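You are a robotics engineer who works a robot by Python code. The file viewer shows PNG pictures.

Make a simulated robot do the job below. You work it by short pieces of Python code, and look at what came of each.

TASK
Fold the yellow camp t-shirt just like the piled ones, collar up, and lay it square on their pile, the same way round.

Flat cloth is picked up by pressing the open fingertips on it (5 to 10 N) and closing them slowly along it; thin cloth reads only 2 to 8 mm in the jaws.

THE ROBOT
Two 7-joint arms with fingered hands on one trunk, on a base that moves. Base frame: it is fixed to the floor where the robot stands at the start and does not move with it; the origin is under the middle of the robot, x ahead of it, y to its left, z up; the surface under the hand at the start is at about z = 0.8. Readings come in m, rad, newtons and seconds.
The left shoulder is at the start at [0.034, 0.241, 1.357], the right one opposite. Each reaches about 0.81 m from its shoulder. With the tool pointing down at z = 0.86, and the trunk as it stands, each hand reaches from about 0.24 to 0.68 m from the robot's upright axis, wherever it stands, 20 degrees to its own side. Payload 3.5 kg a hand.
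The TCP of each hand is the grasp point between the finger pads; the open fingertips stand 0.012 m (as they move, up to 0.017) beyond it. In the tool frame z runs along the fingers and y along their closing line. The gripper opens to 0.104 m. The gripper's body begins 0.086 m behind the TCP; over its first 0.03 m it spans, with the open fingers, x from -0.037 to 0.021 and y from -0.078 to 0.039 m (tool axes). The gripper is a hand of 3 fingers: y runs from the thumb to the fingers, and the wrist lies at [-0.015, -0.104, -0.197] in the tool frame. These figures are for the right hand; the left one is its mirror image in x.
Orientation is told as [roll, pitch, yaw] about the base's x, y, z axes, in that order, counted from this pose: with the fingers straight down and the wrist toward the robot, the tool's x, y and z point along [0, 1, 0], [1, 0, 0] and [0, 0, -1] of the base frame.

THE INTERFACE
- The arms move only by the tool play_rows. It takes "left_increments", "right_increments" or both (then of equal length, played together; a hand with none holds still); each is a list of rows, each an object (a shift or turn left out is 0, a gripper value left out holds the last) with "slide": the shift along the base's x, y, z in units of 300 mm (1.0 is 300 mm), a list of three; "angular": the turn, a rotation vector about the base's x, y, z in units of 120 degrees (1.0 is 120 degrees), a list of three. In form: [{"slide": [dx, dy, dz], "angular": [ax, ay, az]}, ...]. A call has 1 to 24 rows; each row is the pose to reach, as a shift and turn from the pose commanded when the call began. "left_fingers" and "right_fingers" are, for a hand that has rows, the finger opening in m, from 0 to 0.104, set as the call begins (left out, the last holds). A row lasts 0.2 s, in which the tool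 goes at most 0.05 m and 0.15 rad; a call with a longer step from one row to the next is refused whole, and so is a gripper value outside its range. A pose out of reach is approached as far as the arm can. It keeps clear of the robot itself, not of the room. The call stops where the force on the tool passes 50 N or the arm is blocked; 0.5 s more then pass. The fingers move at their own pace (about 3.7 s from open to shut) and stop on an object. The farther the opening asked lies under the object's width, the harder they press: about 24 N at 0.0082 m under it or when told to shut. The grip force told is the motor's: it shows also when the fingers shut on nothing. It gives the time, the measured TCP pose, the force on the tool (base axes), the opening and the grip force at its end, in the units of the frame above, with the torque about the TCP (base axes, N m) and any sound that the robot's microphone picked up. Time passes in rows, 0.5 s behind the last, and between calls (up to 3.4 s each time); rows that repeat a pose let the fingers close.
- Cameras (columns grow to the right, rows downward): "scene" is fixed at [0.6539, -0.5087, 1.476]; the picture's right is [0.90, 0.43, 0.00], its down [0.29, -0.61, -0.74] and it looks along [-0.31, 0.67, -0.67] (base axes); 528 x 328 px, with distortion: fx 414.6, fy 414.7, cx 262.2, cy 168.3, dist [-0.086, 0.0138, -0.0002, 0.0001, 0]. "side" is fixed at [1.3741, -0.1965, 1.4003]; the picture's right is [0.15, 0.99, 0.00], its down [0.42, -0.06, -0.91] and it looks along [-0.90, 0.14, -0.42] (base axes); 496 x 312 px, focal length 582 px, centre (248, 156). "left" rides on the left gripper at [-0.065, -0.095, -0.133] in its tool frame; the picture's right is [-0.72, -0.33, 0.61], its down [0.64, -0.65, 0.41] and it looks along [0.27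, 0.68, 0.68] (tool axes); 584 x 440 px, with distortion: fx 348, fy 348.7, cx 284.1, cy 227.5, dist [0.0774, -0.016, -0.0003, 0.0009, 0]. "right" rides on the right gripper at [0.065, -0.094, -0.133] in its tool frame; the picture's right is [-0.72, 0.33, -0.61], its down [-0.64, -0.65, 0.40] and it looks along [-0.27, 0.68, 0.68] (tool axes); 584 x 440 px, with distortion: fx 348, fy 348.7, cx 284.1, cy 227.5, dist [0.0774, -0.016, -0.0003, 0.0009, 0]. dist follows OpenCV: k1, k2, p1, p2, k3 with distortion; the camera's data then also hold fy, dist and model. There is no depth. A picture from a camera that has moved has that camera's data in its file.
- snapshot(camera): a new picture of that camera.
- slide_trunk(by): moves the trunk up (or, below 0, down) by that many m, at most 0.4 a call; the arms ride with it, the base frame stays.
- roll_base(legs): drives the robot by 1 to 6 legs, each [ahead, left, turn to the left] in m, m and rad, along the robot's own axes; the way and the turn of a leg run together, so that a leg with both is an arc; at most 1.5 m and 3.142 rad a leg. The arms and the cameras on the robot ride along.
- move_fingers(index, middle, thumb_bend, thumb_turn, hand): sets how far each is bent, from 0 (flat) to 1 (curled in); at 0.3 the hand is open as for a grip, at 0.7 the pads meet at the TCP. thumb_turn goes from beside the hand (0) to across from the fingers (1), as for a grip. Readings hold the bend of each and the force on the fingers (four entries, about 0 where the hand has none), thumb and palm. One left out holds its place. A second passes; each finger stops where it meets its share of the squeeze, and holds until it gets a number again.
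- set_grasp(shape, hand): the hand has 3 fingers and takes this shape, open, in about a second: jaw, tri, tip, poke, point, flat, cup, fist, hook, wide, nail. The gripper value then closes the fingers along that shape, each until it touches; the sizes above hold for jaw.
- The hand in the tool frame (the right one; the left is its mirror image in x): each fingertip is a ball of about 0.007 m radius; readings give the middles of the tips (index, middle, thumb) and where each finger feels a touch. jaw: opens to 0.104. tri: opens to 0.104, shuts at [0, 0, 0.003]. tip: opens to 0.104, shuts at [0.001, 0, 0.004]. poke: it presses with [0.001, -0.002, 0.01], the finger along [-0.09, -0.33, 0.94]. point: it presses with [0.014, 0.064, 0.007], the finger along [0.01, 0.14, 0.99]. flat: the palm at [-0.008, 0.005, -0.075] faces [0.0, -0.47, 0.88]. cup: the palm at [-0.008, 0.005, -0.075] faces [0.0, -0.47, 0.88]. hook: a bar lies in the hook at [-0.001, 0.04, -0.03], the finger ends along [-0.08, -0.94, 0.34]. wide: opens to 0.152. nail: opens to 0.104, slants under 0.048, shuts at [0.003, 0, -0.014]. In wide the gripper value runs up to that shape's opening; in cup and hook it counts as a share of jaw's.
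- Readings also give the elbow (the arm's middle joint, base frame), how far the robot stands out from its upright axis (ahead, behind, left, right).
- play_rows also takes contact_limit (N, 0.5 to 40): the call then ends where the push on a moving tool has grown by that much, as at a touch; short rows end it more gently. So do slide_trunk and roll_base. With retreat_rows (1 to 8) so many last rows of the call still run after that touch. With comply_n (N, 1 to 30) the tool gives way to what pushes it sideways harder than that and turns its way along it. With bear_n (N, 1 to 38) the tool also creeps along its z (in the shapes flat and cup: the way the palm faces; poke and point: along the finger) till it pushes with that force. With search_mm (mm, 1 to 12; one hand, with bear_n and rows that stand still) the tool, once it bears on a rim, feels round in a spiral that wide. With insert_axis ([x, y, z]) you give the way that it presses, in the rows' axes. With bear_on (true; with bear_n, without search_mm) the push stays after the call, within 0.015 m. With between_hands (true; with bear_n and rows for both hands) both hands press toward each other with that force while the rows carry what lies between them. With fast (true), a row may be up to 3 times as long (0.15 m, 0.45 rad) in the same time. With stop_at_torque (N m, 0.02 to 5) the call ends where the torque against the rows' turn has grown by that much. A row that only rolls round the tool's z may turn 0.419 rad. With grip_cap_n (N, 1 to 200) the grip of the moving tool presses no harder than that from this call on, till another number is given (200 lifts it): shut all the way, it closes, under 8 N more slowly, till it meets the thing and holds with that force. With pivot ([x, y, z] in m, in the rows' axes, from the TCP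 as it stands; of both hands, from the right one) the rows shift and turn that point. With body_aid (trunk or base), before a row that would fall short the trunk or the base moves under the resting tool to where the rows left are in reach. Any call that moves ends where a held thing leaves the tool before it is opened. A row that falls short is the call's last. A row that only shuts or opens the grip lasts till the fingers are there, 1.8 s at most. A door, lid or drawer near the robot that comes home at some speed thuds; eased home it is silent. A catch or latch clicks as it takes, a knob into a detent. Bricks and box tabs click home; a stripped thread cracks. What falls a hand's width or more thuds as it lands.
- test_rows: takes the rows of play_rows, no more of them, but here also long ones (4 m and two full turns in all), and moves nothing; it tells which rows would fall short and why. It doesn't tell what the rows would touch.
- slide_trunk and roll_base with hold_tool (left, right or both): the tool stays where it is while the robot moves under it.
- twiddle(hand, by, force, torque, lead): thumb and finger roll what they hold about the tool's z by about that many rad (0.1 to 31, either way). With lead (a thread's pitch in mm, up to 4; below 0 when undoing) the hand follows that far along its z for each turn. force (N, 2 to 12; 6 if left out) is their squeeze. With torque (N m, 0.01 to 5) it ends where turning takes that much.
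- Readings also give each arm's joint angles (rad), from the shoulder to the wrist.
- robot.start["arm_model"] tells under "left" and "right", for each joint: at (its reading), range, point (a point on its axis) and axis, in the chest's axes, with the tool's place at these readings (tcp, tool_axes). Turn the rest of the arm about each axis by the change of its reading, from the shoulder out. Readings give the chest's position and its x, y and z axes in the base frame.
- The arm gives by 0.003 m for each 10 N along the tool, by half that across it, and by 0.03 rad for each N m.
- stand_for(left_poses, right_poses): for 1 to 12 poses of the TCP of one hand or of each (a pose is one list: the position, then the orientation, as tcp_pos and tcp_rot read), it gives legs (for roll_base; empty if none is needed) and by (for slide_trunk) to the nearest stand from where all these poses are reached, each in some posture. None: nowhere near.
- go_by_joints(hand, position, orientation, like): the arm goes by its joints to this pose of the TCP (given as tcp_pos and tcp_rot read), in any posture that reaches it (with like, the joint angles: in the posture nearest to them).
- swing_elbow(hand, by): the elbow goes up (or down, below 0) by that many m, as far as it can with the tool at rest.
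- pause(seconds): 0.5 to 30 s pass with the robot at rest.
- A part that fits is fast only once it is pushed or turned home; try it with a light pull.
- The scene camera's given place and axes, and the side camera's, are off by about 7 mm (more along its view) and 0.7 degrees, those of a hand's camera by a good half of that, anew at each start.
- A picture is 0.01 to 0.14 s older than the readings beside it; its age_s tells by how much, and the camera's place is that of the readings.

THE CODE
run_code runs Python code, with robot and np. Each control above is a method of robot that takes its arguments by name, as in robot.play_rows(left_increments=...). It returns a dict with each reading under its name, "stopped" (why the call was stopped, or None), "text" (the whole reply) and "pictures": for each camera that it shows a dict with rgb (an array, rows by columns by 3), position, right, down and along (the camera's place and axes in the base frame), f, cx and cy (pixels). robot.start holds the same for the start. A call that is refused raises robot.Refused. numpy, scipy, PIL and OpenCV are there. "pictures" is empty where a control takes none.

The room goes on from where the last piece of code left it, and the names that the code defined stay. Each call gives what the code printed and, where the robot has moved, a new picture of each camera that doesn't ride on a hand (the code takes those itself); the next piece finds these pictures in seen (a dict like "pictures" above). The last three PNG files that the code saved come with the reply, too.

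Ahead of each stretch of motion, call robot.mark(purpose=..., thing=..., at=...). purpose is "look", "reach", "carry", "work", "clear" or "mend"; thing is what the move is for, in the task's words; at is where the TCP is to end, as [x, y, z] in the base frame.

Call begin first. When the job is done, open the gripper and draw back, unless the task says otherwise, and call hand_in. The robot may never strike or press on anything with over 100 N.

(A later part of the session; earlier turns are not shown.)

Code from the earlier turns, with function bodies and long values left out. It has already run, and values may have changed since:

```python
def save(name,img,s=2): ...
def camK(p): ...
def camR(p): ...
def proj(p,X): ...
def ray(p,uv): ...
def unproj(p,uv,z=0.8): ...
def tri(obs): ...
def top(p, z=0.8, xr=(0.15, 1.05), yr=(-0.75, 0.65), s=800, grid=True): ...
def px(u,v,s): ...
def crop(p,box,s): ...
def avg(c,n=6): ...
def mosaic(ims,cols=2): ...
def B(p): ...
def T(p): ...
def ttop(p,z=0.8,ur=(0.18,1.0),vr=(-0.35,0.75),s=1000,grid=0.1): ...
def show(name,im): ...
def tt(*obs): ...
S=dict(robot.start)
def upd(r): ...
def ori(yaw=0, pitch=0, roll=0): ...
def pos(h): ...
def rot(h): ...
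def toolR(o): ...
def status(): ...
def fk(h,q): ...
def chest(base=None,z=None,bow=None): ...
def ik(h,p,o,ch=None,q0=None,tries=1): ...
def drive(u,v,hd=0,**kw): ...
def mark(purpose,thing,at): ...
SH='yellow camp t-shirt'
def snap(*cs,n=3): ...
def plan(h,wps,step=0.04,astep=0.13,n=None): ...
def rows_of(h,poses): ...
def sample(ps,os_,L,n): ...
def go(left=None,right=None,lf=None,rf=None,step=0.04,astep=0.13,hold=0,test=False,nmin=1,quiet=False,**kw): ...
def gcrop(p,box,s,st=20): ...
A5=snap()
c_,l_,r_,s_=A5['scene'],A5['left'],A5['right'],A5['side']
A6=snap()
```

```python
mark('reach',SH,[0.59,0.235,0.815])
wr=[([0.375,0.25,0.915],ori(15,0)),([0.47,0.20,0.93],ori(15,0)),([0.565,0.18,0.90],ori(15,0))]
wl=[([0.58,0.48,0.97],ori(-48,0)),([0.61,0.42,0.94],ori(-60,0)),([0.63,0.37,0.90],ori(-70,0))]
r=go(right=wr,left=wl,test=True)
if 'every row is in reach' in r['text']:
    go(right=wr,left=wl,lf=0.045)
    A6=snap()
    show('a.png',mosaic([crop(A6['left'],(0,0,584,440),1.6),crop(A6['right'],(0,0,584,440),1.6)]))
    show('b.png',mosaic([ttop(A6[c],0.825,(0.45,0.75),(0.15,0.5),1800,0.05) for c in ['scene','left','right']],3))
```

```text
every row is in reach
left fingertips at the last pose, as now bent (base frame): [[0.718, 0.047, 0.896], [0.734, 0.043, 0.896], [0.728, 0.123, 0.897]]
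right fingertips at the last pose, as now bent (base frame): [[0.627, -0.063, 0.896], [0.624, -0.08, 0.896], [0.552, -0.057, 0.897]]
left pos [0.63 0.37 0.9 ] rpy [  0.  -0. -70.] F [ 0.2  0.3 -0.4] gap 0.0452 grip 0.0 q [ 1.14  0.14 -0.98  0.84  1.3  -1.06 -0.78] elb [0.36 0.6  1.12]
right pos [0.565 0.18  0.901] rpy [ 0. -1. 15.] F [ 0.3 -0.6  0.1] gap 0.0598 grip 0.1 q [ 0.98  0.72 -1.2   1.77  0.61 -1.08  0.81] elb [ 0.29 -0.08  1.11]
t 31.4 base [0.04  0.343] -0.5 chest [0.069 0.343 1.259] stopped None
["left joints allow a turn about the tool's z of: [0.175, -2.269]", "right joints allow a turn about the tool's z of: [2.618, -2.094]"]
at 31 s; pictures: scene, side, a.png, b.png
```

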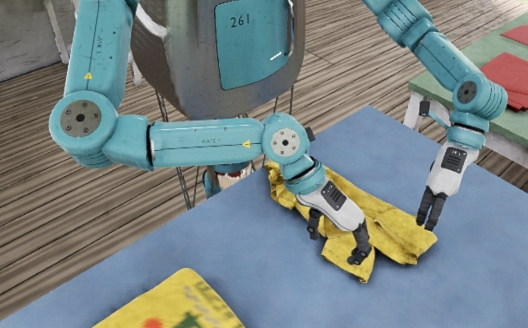

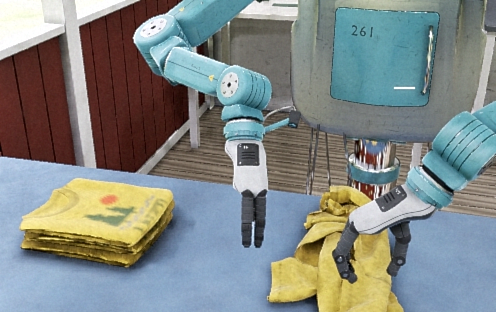

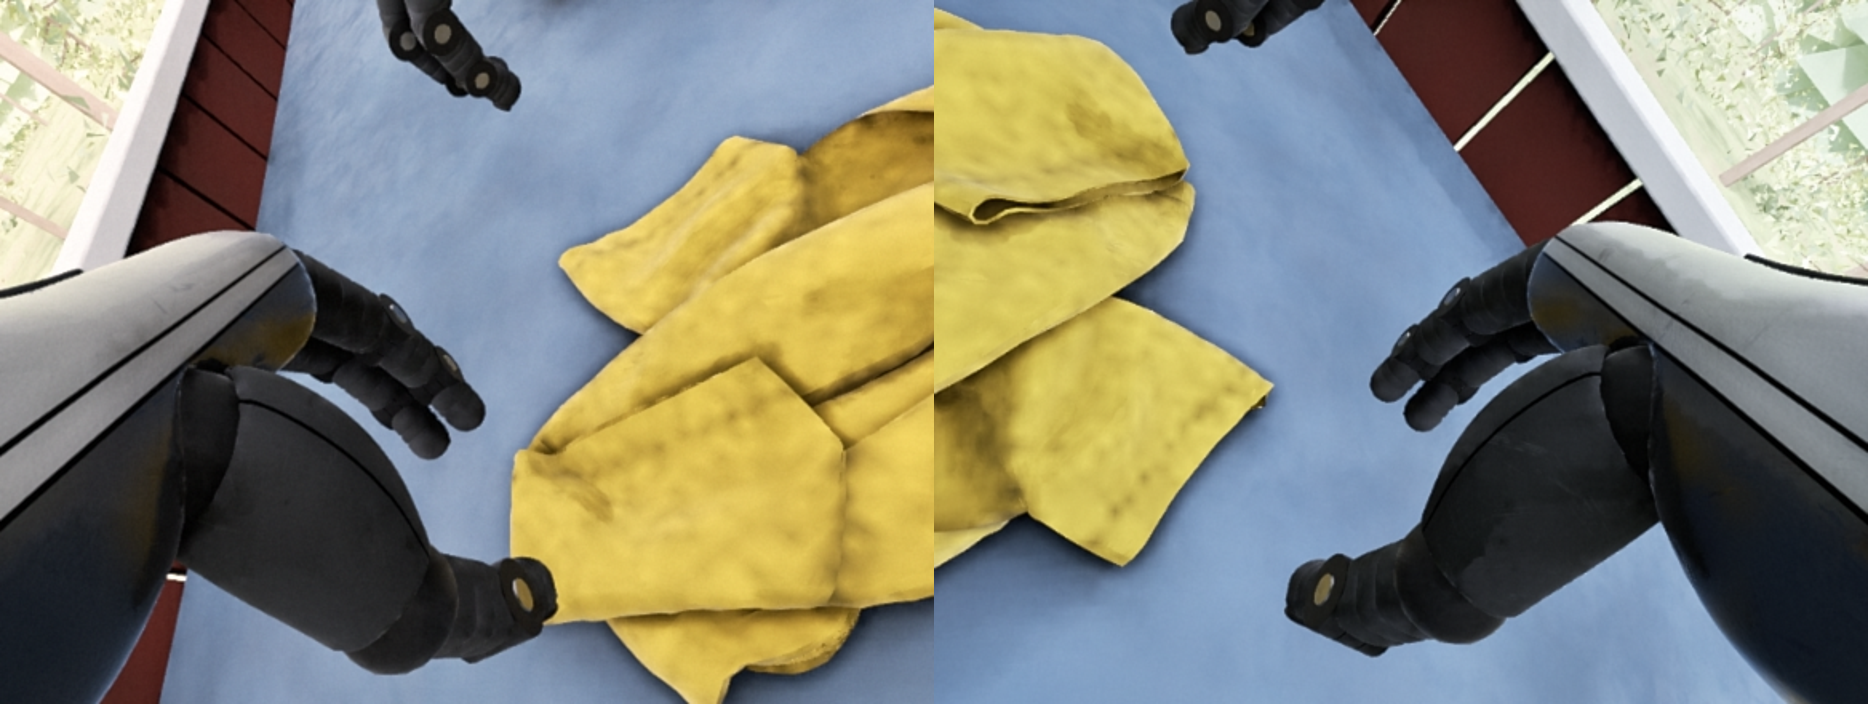

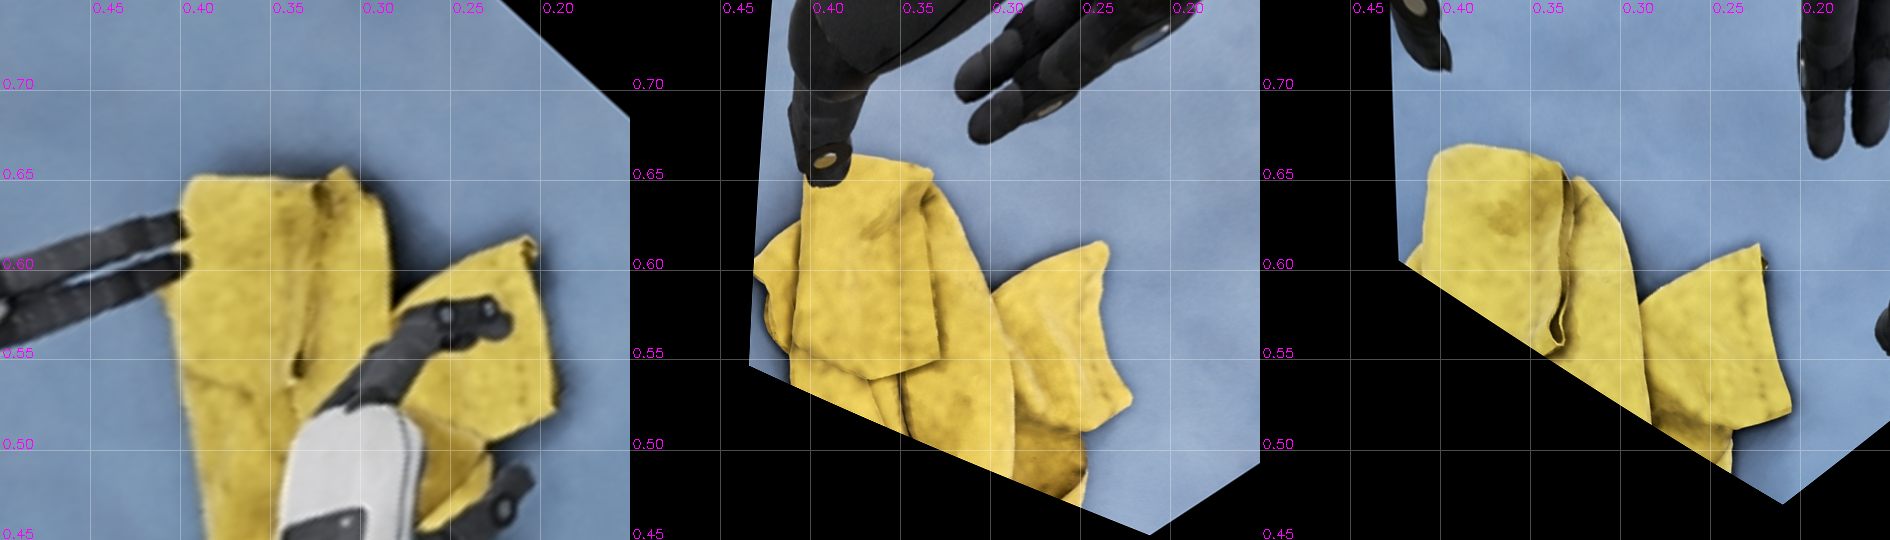

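```python
l_,r_=A6['left'],A6['right']
def lr(a,b,s=1.6,off=934): return tt((l_,px(*a,s)),(r_,px(b[0]-off,b[1],s)))
print('A cuff top',lr((525,450),(1188,168)))
print('A cuff low',lr((757,358),(975,215)))
print('B cuff top',lr((560,262),(1272,385)))
print('B cuff low',lr((735,137),(1125,566)))
print('pleat x B top',lr((642,335),(1113,297)))
go(left=[([0.632,0.352,0.826],ori(-70,0))],test=True)
go(left=[([0.632,0.352,0.826],ori(-70,0,-10))],test=True)
go(left=[([0.632,0.352,0.826],ori(-70,0,10))],test=True)
```

```text
A cuff top (array([0.653, 0.332, 0.826]), array([0.003, 0.003]))
A cuff low (array([0.553, 0.331, 0.833]), array([0.003, 0.003]))
B cuff top (array([0.622, 0.224, 0.811]), array([0.002, 0.002]))
B cuff low (array([0.526, 0.204, 0.808]), array([0.001, 0.001]))
pleat x B top (array([0.589, 0.292, 0.813]), array([0.001, 0.001]))
every row is in reach
left fingertips at the last pose, as now bent (base frame): [[0.712, 0.039, 0.822], [0.729, 0.036, 0.822], [0.722, 0.098, 0.823]]
left hand would fall short: row 2 (row 2: the arm is stretched; short by 0.036 m and 0.087 rad; the last pose is in reach with the trunk moved by -0.15 m; with body_aid the robot looks for a place from which the rows are in reach)
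left fingertips at the last pose, as now bent (base frame): [[0.712, 0.039, 0.823], [0.728, 0.037, 0.82], [0.722, 0.098, 0.823]]
every row is in reach
left fingertips at the last pose, as now bent (base frame): [[0.713, 0.039, 0.821], [0.73, 0.036, 0.824], [0.723, 0.098, 0.823]]
at 31 s; pictures: scene, side
```

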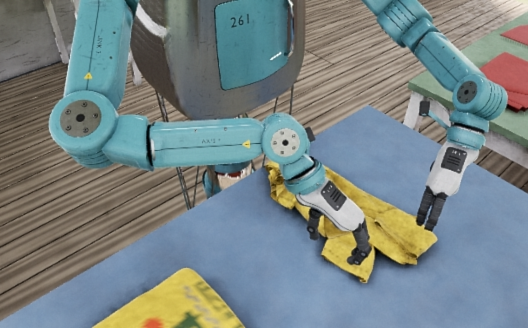

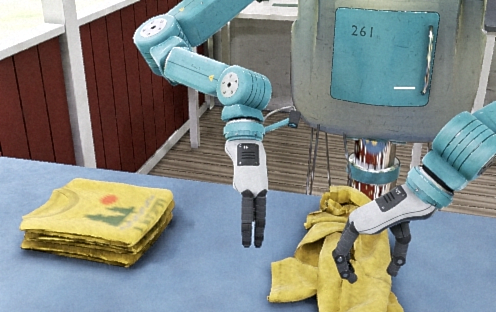

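```python
wl=[([0.63,0.354,0.86],ori(-70,0)),([0.63,0.354,0.827],ori(-70,0))]
wr=[([0.595,0.238,0.86],ori(5,0)),([0.595,0.238,0.822],ori(5,0))]
r=go(right=wr,left=wl,test=True)
if 'every row is in reach' in r['text']:
    mark('reach',SH,[0.595,0.238,0.812])
    go(right=wr,left=wl,step=0.025)
    go(right=[([0.595,0.238,0.800],None)],step=0.006,contact_limit=5)
    print(S['right_finger forces'],S['right_fingertips'])
    A7=snap('left','right')
    show('a.png',mosaic([crop(A7['left'],(0,0,584,440),1.6),crop(A7['right'],(0,0,584,440),1.6)]))
```

```text
every row is in reach
left fingertips at the last pose, as now bent (base frame): [[0.711, 0.041, 0.823], [0.728, 0.039, 0.823], [0.721, 0.101, 0.824]]
right fingertips at the last pose, as now bent (base frame): [[0.677, -0.028, 0.817], [0.672, -0.044, 0.817], [0.604, -0.01, 0.818]]
left pos [0.63  0.354 0.828] rpy [ -0.  -0. -70.] F [0.1 0.3 0.3] gap 0.0452 grip 0.1 q [ 1.15 -0.1  -0.91  0.31  1.37 -0.92 -1.16] elb [0.36 0.53 1.12]
right pos [0.595 0.239 0.821] rpy [-0.  0.  5.] F [-0.1 -0.1  0.2] gap 0.0598 grip 0.0 q [ 0.93  0.4  -1.25  1.39  0.38 -1.05  1.02] elb [0.31 0.01 1.07]
t 33.1 base [0.04  0.343] -0.5 chest [0.07  0.343 1.258] stopped None
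["left joints allow a turn about the tool's z of: [0.0, 0.0]", "right joints allow a turn about the tool's z of: [1.396, -1.571]"]
left pos [0.63  0.354 0.827] rpy [  0.  -0. -70.] F [0.3 0.1 0. ] gap 0.0452 grip 0.1 q [ 1.15 -0.1  -0.91  0.3   1.38 -0.92 -1.17] elb [0.36 0.53 1.13]
right pos [0.595 0.238 0.813] rpy [-0.  0.  5.] F [ 0.4 -0.   1.5] gap 0.0599 grip 0.1 q [ 0.92  0.39 -1.25  1.37  0.37 -1.03  1.01] elb [0.31 0.01 1.07]
t 34.4 base [0.04  0.343] -0.5 chest [0.069 0.343 1.258] stopped stopped in row 4 (right hand): the force on the tool changed by as much as was asked; the commanded pose now lies on the row's line, as far along as the tool got
["right joints allow a turn about the tool's z of: [1.396, -1.396]", "stopped in row 4 (right hand): the force on the tool changed by as much as was asked; the commanded pose now lies on the row's line, as far along as the tool got"]
[0.0, 0.1, 0.0, 0.1, 0.0, 0.0] [[0.006, 0.037, 0.0039], [-0.0114, 0.0373, 0.004], [0.0005, -0.0387, 0.0031]]
at 34 s; pictures: scene, side, a.png
```

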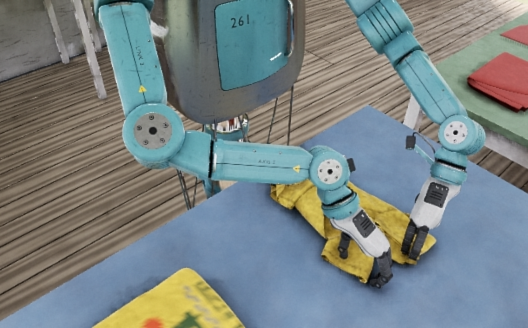

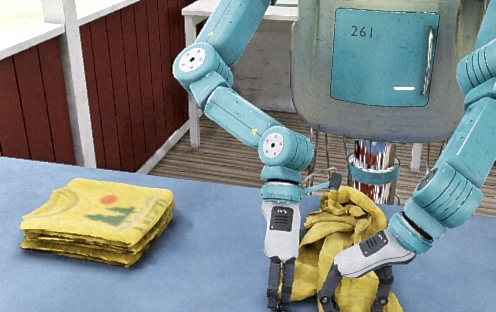

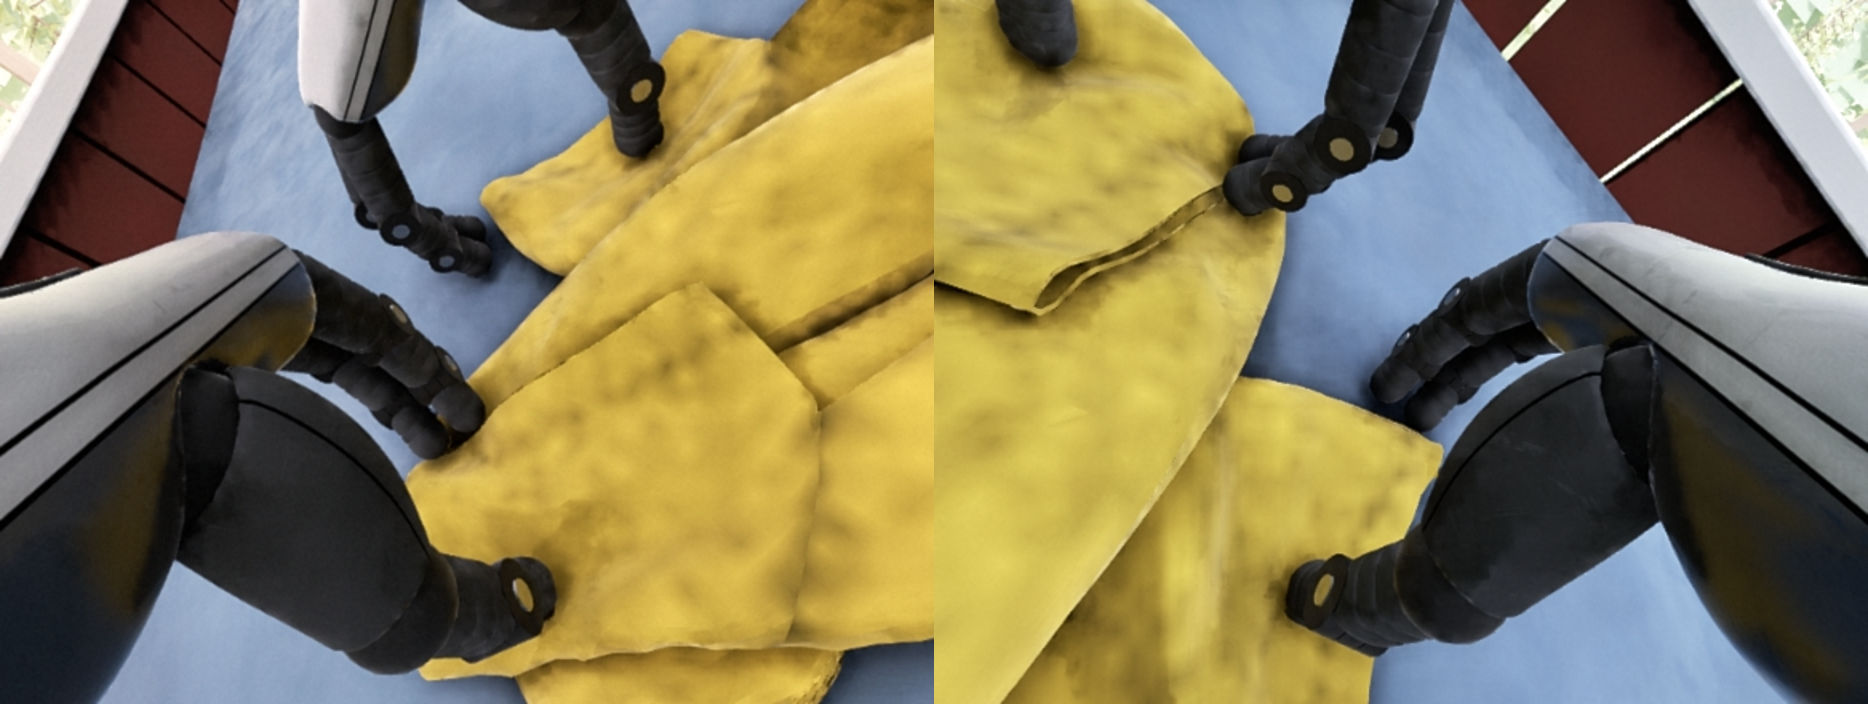

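```python
pl,pr=pos('left'),pos('right')
go(left=[(pl,None)],right=[(pr-[0,0,0.0015],None)],lf=0.0,rf=0.0,hold=2)
print(S['left_fingertips'],S['right_fingertips'])
mark('work',SH,[0.60,0.42,0.92])
go(left=[([0.625,0.365,0.87],ori(-68)),([0.61,0.43,0.92],ori(-55))],right=[([0.597,0.225,0.85],None),([0.60,0.17,0.91],ori(10))],step=0.025)
A7=snap()
show('a.png',mosaic([crop(A7['left'],(0,0,584,440),1.6),crop(A7['right'],(0,0,584,440),1.6)]))
show('b.png',mosaic([crop(A7['side'],(220,150,496,312),3.5),crop(A7['scene'],(250,130,490,328),3.5)]))
```

```text
left pos [0.63  0.354 0.827] rpy [  0.  -0. -70.] F [0.5 0.4 0.1] gap 0.0203 grip 0.1 q [ 1.15 -0.1  -0.91  0.3   1.38 -0.92 -1.17] elb [0.36 0.53 1.13]
right pos [0.595 0.238 0.813] rpy [-0.  0.  5.] F [-1.3 -0.3  5.4] gap 0.0378 grip 0.0 q [ 0.92  0.39 -1.25  1.36  0.37 -1.03  1.01] elb [0.31 0.01 1.07]
t 35.5 base [0.04  0.343] -0.5 chest [0.069 0.343 1.258] stopped None
["left joints allow a turn about the tool's z of: [0.0, 0.0]", "right joints allow a turn about the tool's z of: [1.396, -0.698]"]
[[-0.0052, 0.0149, 0.0042], [0.011, 0.0161, 0.0041], [-0.0005, -0.0189, 0.0032]] [[0.0063, 0.0229, 0.0039], [-0.0107, 0.0223, 0.0033], [-0.001, -0.0312, 0.003]]
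left pos [0.61 0.43 0.92] rpy [  0.   0. -55.] F [ 0.4  0.5 -0.5] gap 0.0 grip 2.6 q [ 1.03  0.41 -0.97  1.31  1.12 -1.07 -0.31] elb [0.33 0.68 1.1 ]
right pos [0.6   0.169 0.908] rpy [ 0. -0. 10.] F [ 0.1 -0.2  0.6] gap 0.0 grip 2.9 q [ 1.03  0.66 -1.18  1.64  0.63 -1.1   0.81] elb [ 0.3  -0.06  1.12]
t 37.5 base [0.04  0.343] -0.5 chest [0.07  0.343 1.258] stopped None
["left joints allow a turn about the tool's z of: [0.873, -2.443]", "right joints allow a turn about the tool's z of: [2.094, -1.745]"]
at 38 s; pictures: scene, side, a.png, b.png
```

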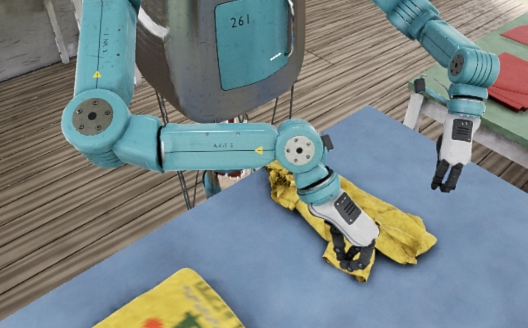

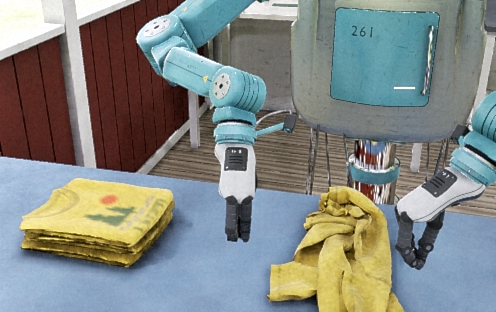

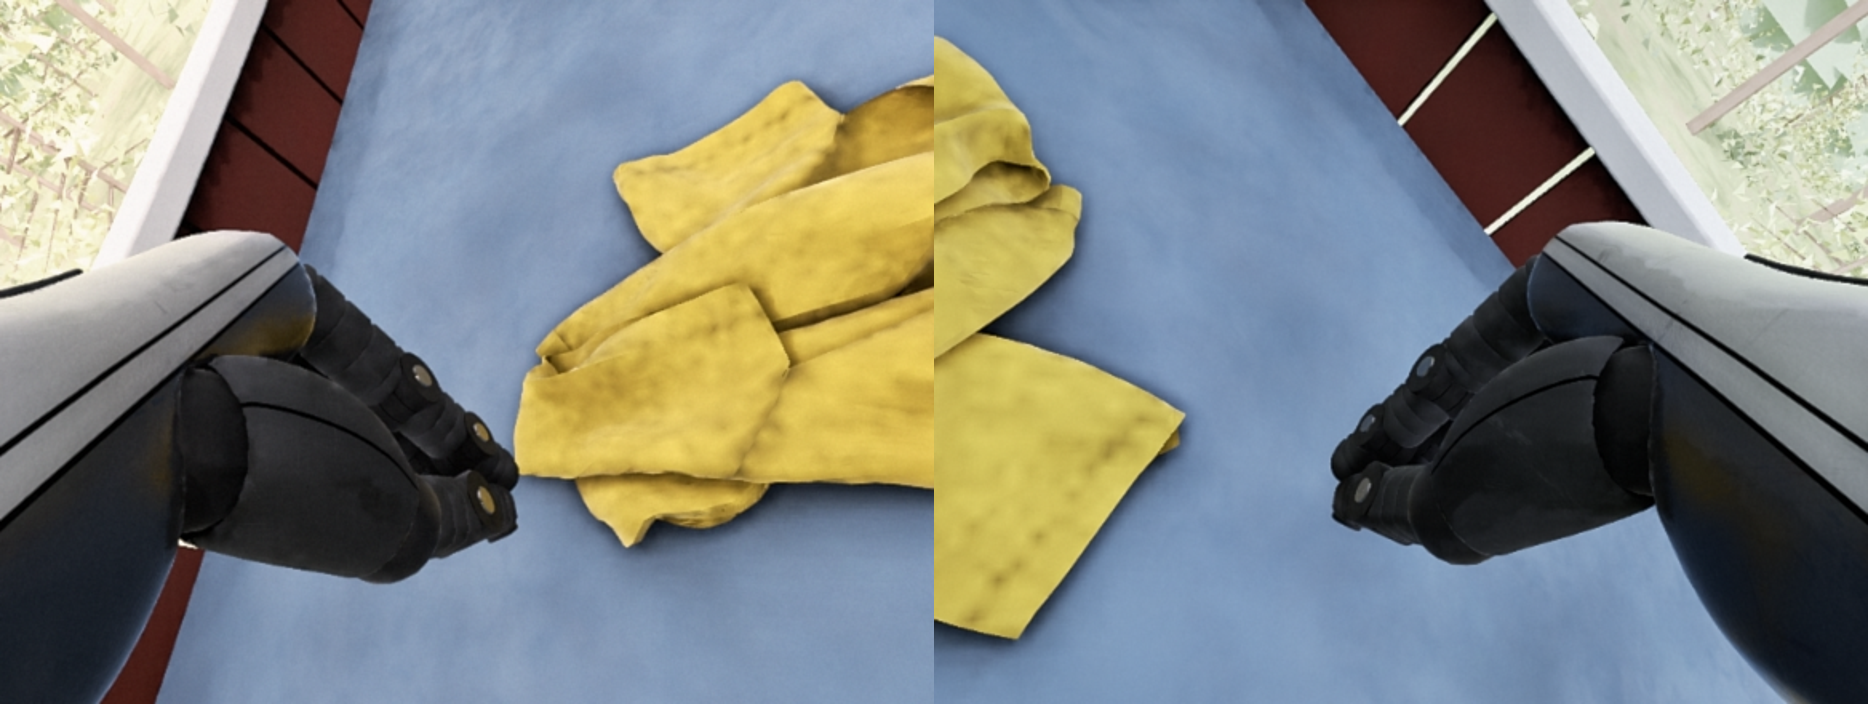

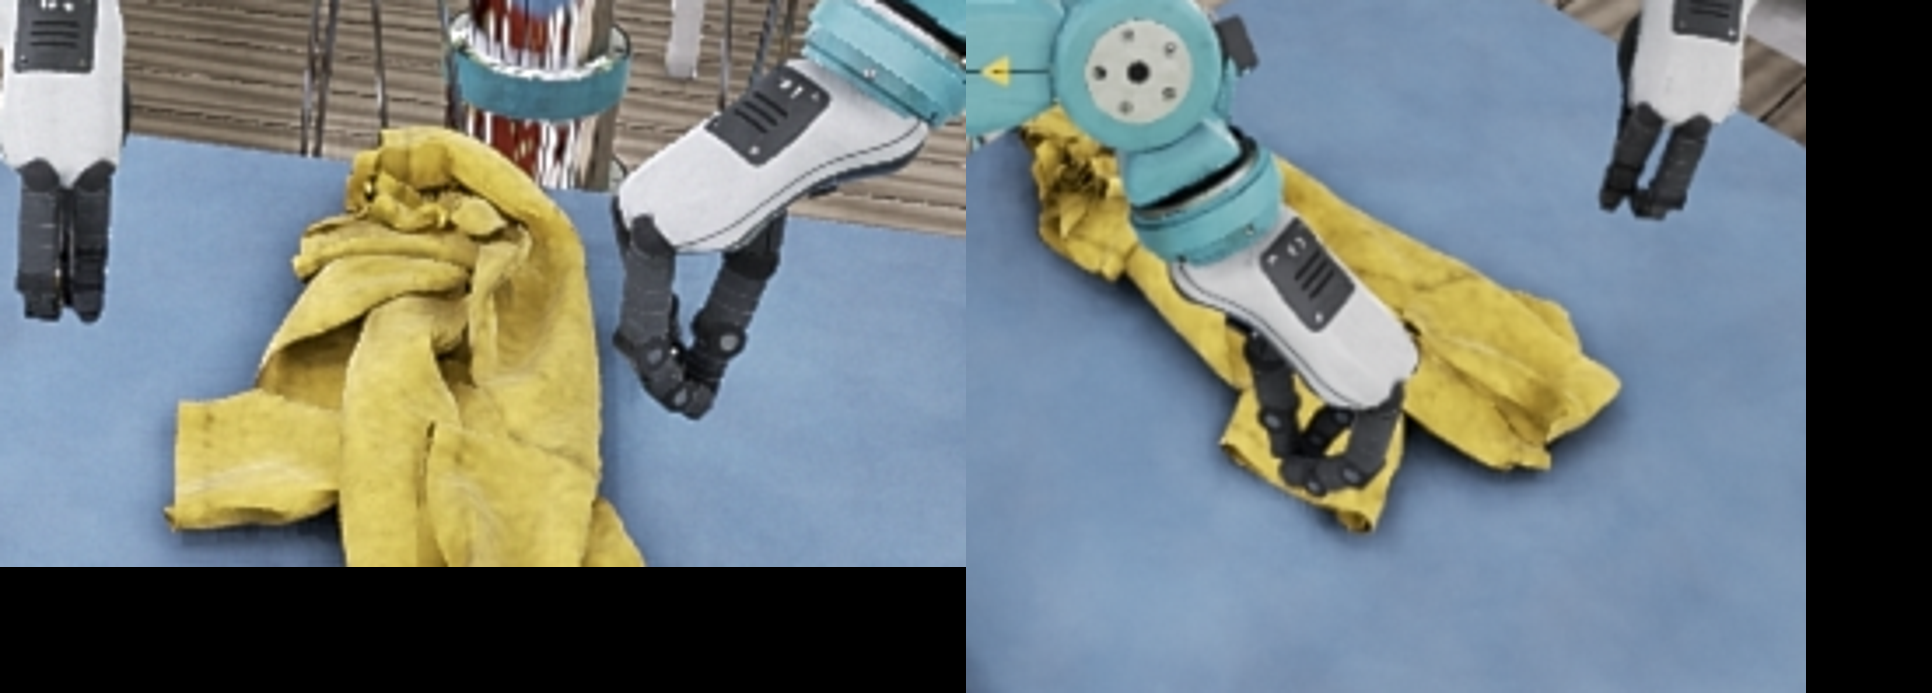

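```python
l_,r_=A7['left'],A7['right']
print('A cuff top',lr((525,375),(1048,185)));print('B cuff top',lr((613,170),(1185,413)))
def still(hs,n,f=None,**kw):
    a={h+'_increments':[{} for _ in range(n)] for h in hs}
    if f is not None: a.update({h+'_fingers':f for h in hs})
    return upd(robot.play_rows(**a,**kw))
def shut(hs,**kw):
    n=int(min(22,max(S[h+'_finger_gap'] for h in hs)/0.0048+3))
    still(hs,n,0.0,**kw)
    for _ in range(3):
        if all(S[h+'_gripper_force']>15 for h in hs):break
        still(hs,3,0.0,**kw)
    status()
mark('mend',SH,[0.595,0.238,0.812])
go(left=[([0.625,0.38,0.885],ori(-68)),([0.628,0.358,0.86],ori(-70))],right=[([0.597,0.22,0.875],ori(5)),([0.595,0.238,0.85],ori(5))],lf=0.048,rf=0.06,step=0.012,quiet=True)
print(S['left_finger_gap'],S['right_finger_gap'])
go(left=[([0.628,0.356,0.826],None)],right=[([0.595,0.238,0.8125],None)],step=0.012)
shut(['left','right'])
A7=snap('left','right')
show('a.png',mosaic([crop(A7['left'],(0,0,584,440),1.6),crop(A7['right'],(0,0,584,440),1.6)]))
```

```text
A cuff top (array([0.665, 0.342, 0.805]), array([0.005, 0.005]))
B cuff top (array([0.617, 0.224, 0.819]), array([0.002, 0.002]))
0.0468 0.0596
left pos [0.628 0.356 0.826] rpy [ -0.   0. -70.] F [-0.1  0.3  0.1] gap 0.0468 grip 0.0 q [ 1.12 -0.07 -0.92  0.38  1.35 -0.93 -1.12] elb [0.36 0.54 1.12]
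right pos [0.595 0.238 0.813] rpy [ 0. -0.  5.] F [-0.2 -0.4  3.3] gap 0.0596 grip 0.1 q [ 0.9   0.39 -1.23  1.37  0.36 -1.03  1.  ] elb [0.3  0.01 1.06]
t 41.3 base [0.04  0.343] -0.5 chest [0.069 0.343 1.258] stopped None
["left joints allow a turn about the tool's z of: [0.0, 0.0]", "right joints allow a turn about the tool's z of: [1.396, -0.698]"]
left pos [0.628 0.356 0.826] rpy [ -0.   0. -70.] F [-0.   0.5 -0.2] gap 0.0 grip 23.6 q [ 1.12 -0.07 -0.92  0.38  1.35 -0.93 -1.11] elb [0.36 0.54 1.12]
right pos [0.595 0.237 0.813] rpy [ 0. -0.  5.] F [-1.1 -0.3  3.5] gap 0.0 grip 24.5 q [ 0.9   0.39 -1.23  1.38  0.36 -1.03  1.  ] elb [0.3  0.01 1.06]
t 46.8 base [0.04  0.343] -0.5 chest [0.069 0.343 1.258] stopped None
at 47 s; pictures: scene, side, a.png
```

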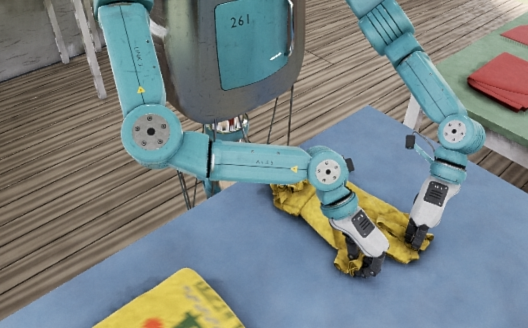

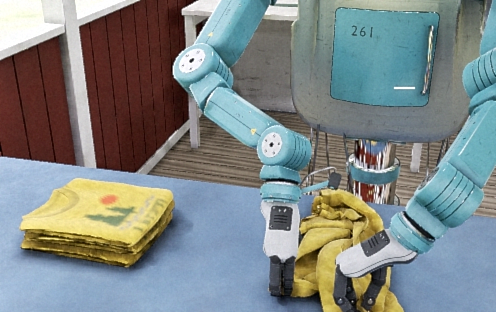

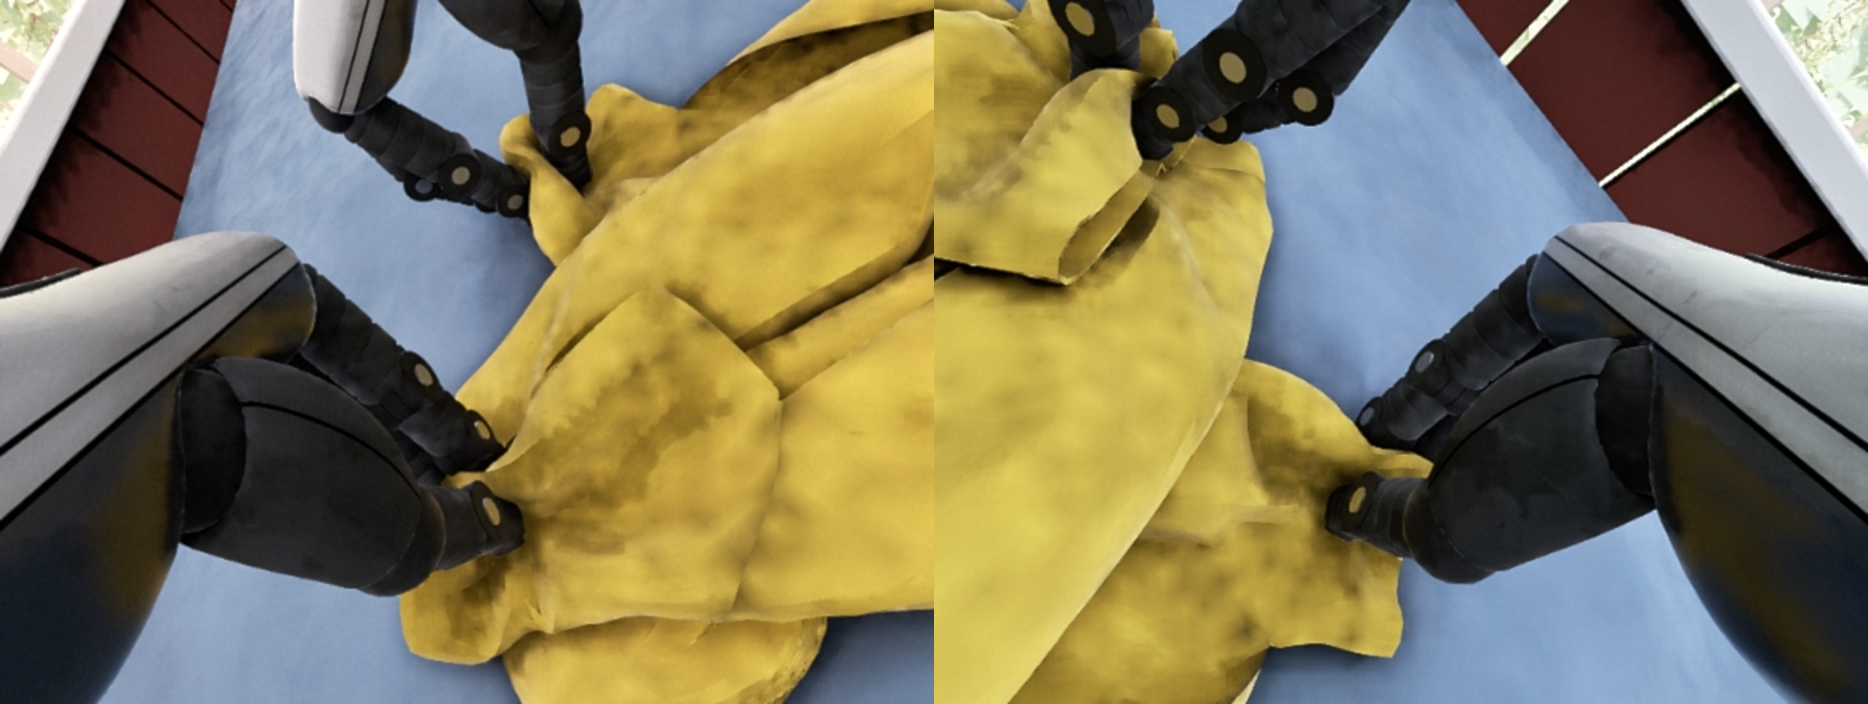

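```python
mark('work',SH,[0.60,0.47,0.95])
go(left=[([0.625,0.365,0.87],ori(-68)),([0.60,0.47,0.95],ori(-50))],right=[([0.597,0.228,0.85],None),([0.60,0.17,0.94],ori(10))],step=0.025)
def look(tag='',cs=None):
    global L
    L=snap()
    show('a.png',mosaic([crop(L['left'],(0,0,584,440),1.6),crop(L['right'],(0,0,584,440),1.6)]))
    show('b.png',mosaic([crop(L['side'],(130,0,496,312),2.5),crop(L['scene'],(170,0,528,328),2.5)]))
    return L
A8=look()
```

```text
left pos [0.6   0.47  0.949] rpy [  0.  -0. -50.] F [ 0.1  0.4 -0.2] gap 0.0 grip 23.7 q [ 1.06  0.57 -0.99  1.48  1.15 -1.08 -0.17] elb [0.32 0.72 1.12]
right pos [0.6   0.169 0.939] rpy [-0.  0. 10.] F [-0.  -0.2  0.2] gap 0.0 grip 24.1 q [ 1.08  0.67 -1.15  1.68  0.69 -1.18  0.79] elb [ 0.31 -0.06  1.13]
t 49.0 base [0.04  0.343] -0.5 chest [0.07  0.343 1.258] stopped None
["left joints allow a turn about the tool's z of: [1.047, -2.793]", "right joints allow a turn about the tool's z of: [2.094, -1.745]"]
at 49 s; pictures: scene, side, a.png, b.png
```

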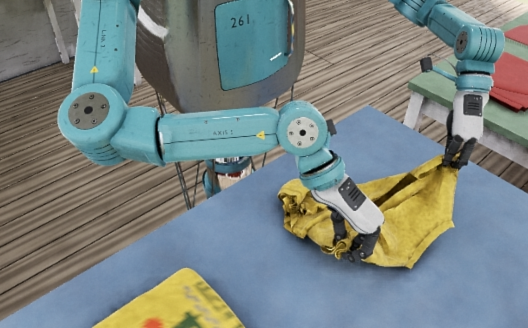

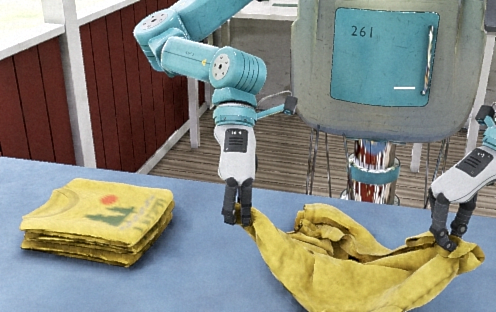

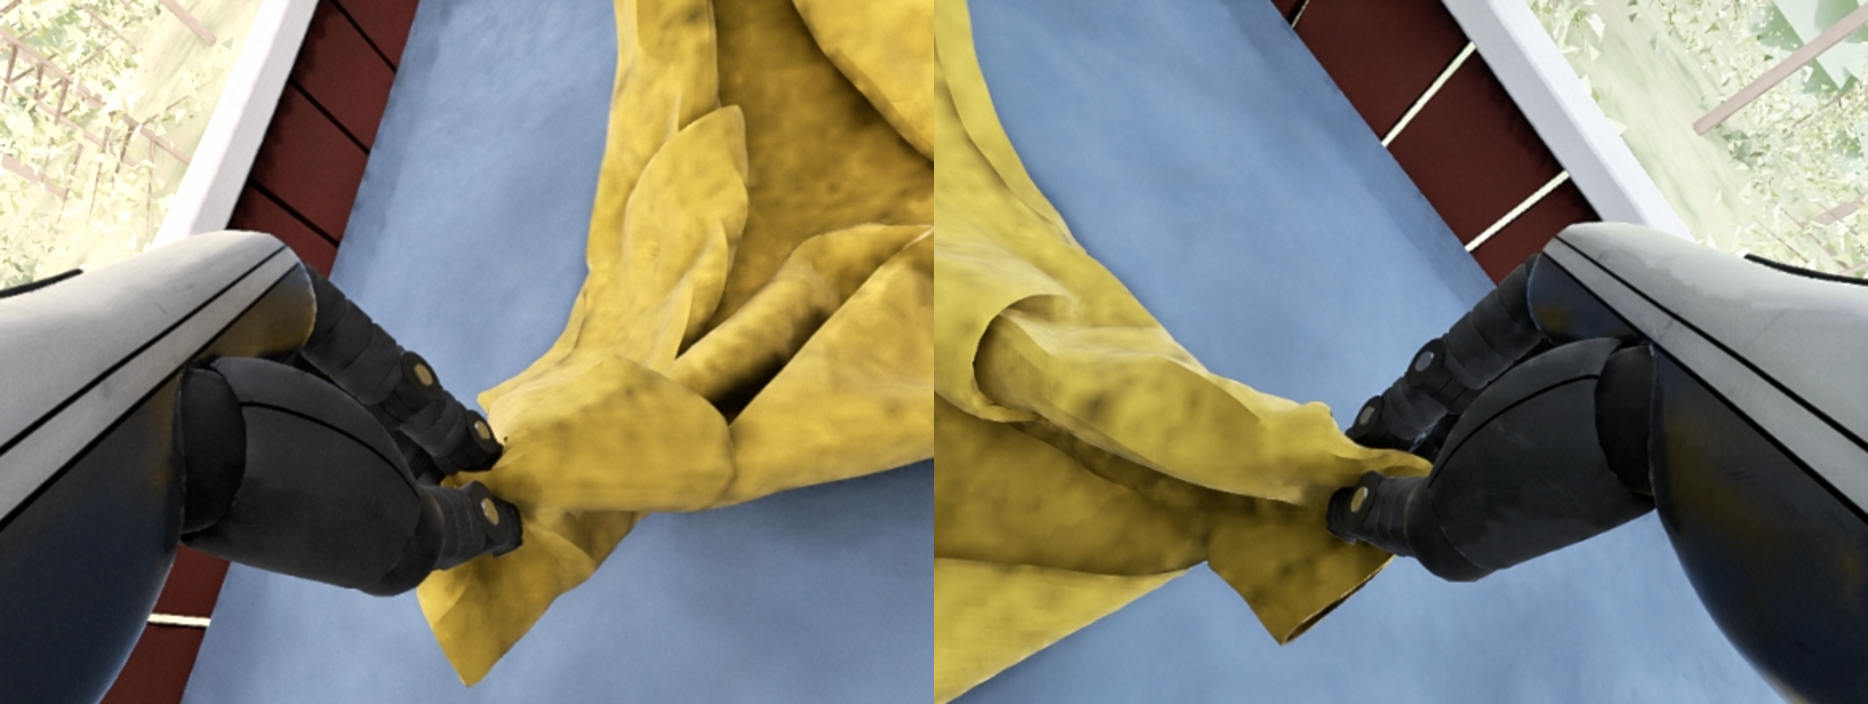

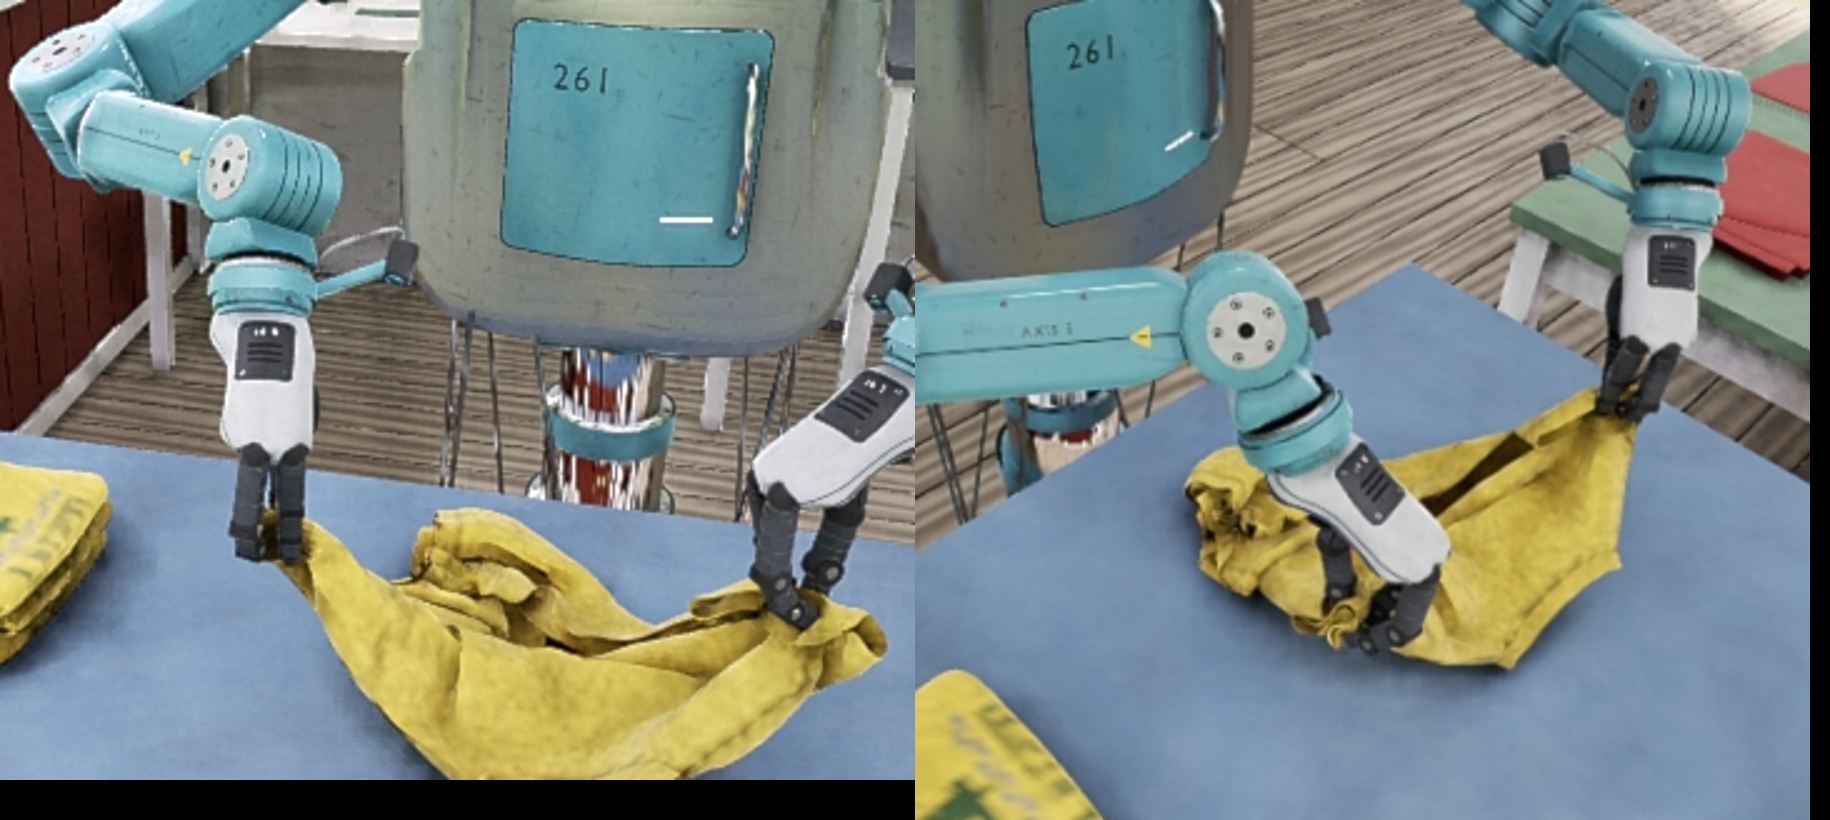

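```python
mark('work',SH,[0.54,0.53,1.34])
wl=[([0.56,0.50,1.12],ori(-40,-15)),([0.54,0.53,1.34],ori(-25,-40))]
wr=[([0.56,0.165,1.12],ori(10,-15)),([0.54,0.165,1.34],ori(10,-40))]
r=go(left=wl,right=wr,test=True)
if 'every row is in reach' in r['text']:
    go(left=wl,right=wr,step=0.035)
    A8=look()
```

```text
every row is in reach
left fingertips at the last pose, as now bent (base frame): [[0.706, 0.259, 1.339], [0.718, 0.271, 1.338], [0.705, 0.272, 1.331]]
right fingertips at the last pose, as now bent (base frame): [[0.568, -0.06, 1.339], [0.562, -0.08, 1.338], [0.554, -0.065, 1.33]]
left pos [0.54  0.529 1.34 ] rpy [ -0. -40. -25.] F [ 0.3 -0.1 -1.5] gap 0.0 grip 24.8 q [ 1.37  0.91 -0.52  2.18  1.04 -1.28  0.63] elb [0.29 0.81 1.22]
right pos [0.54  0.166 1.34 ] rpy [  0. -40.  10.] F [2.1 0.3 0.4] gap 0.0 grip 23.8 q [ 1.57  0.83 -0.77  2.25  0.78 -1.53  0.95] elb [ 0.31 -0.11  1.26]
t 52.1 base [0.04  0.343] -0.5 chest [0.07  0.343 1.258] stopped None
["left joints allow a turn about the tool's z of: [3.491, -2.269]", "right joints allow a turn about the tool's z of: [1.92, -3.84]"]
at 52 s; pictures: scene, side, a.png, b.png
```

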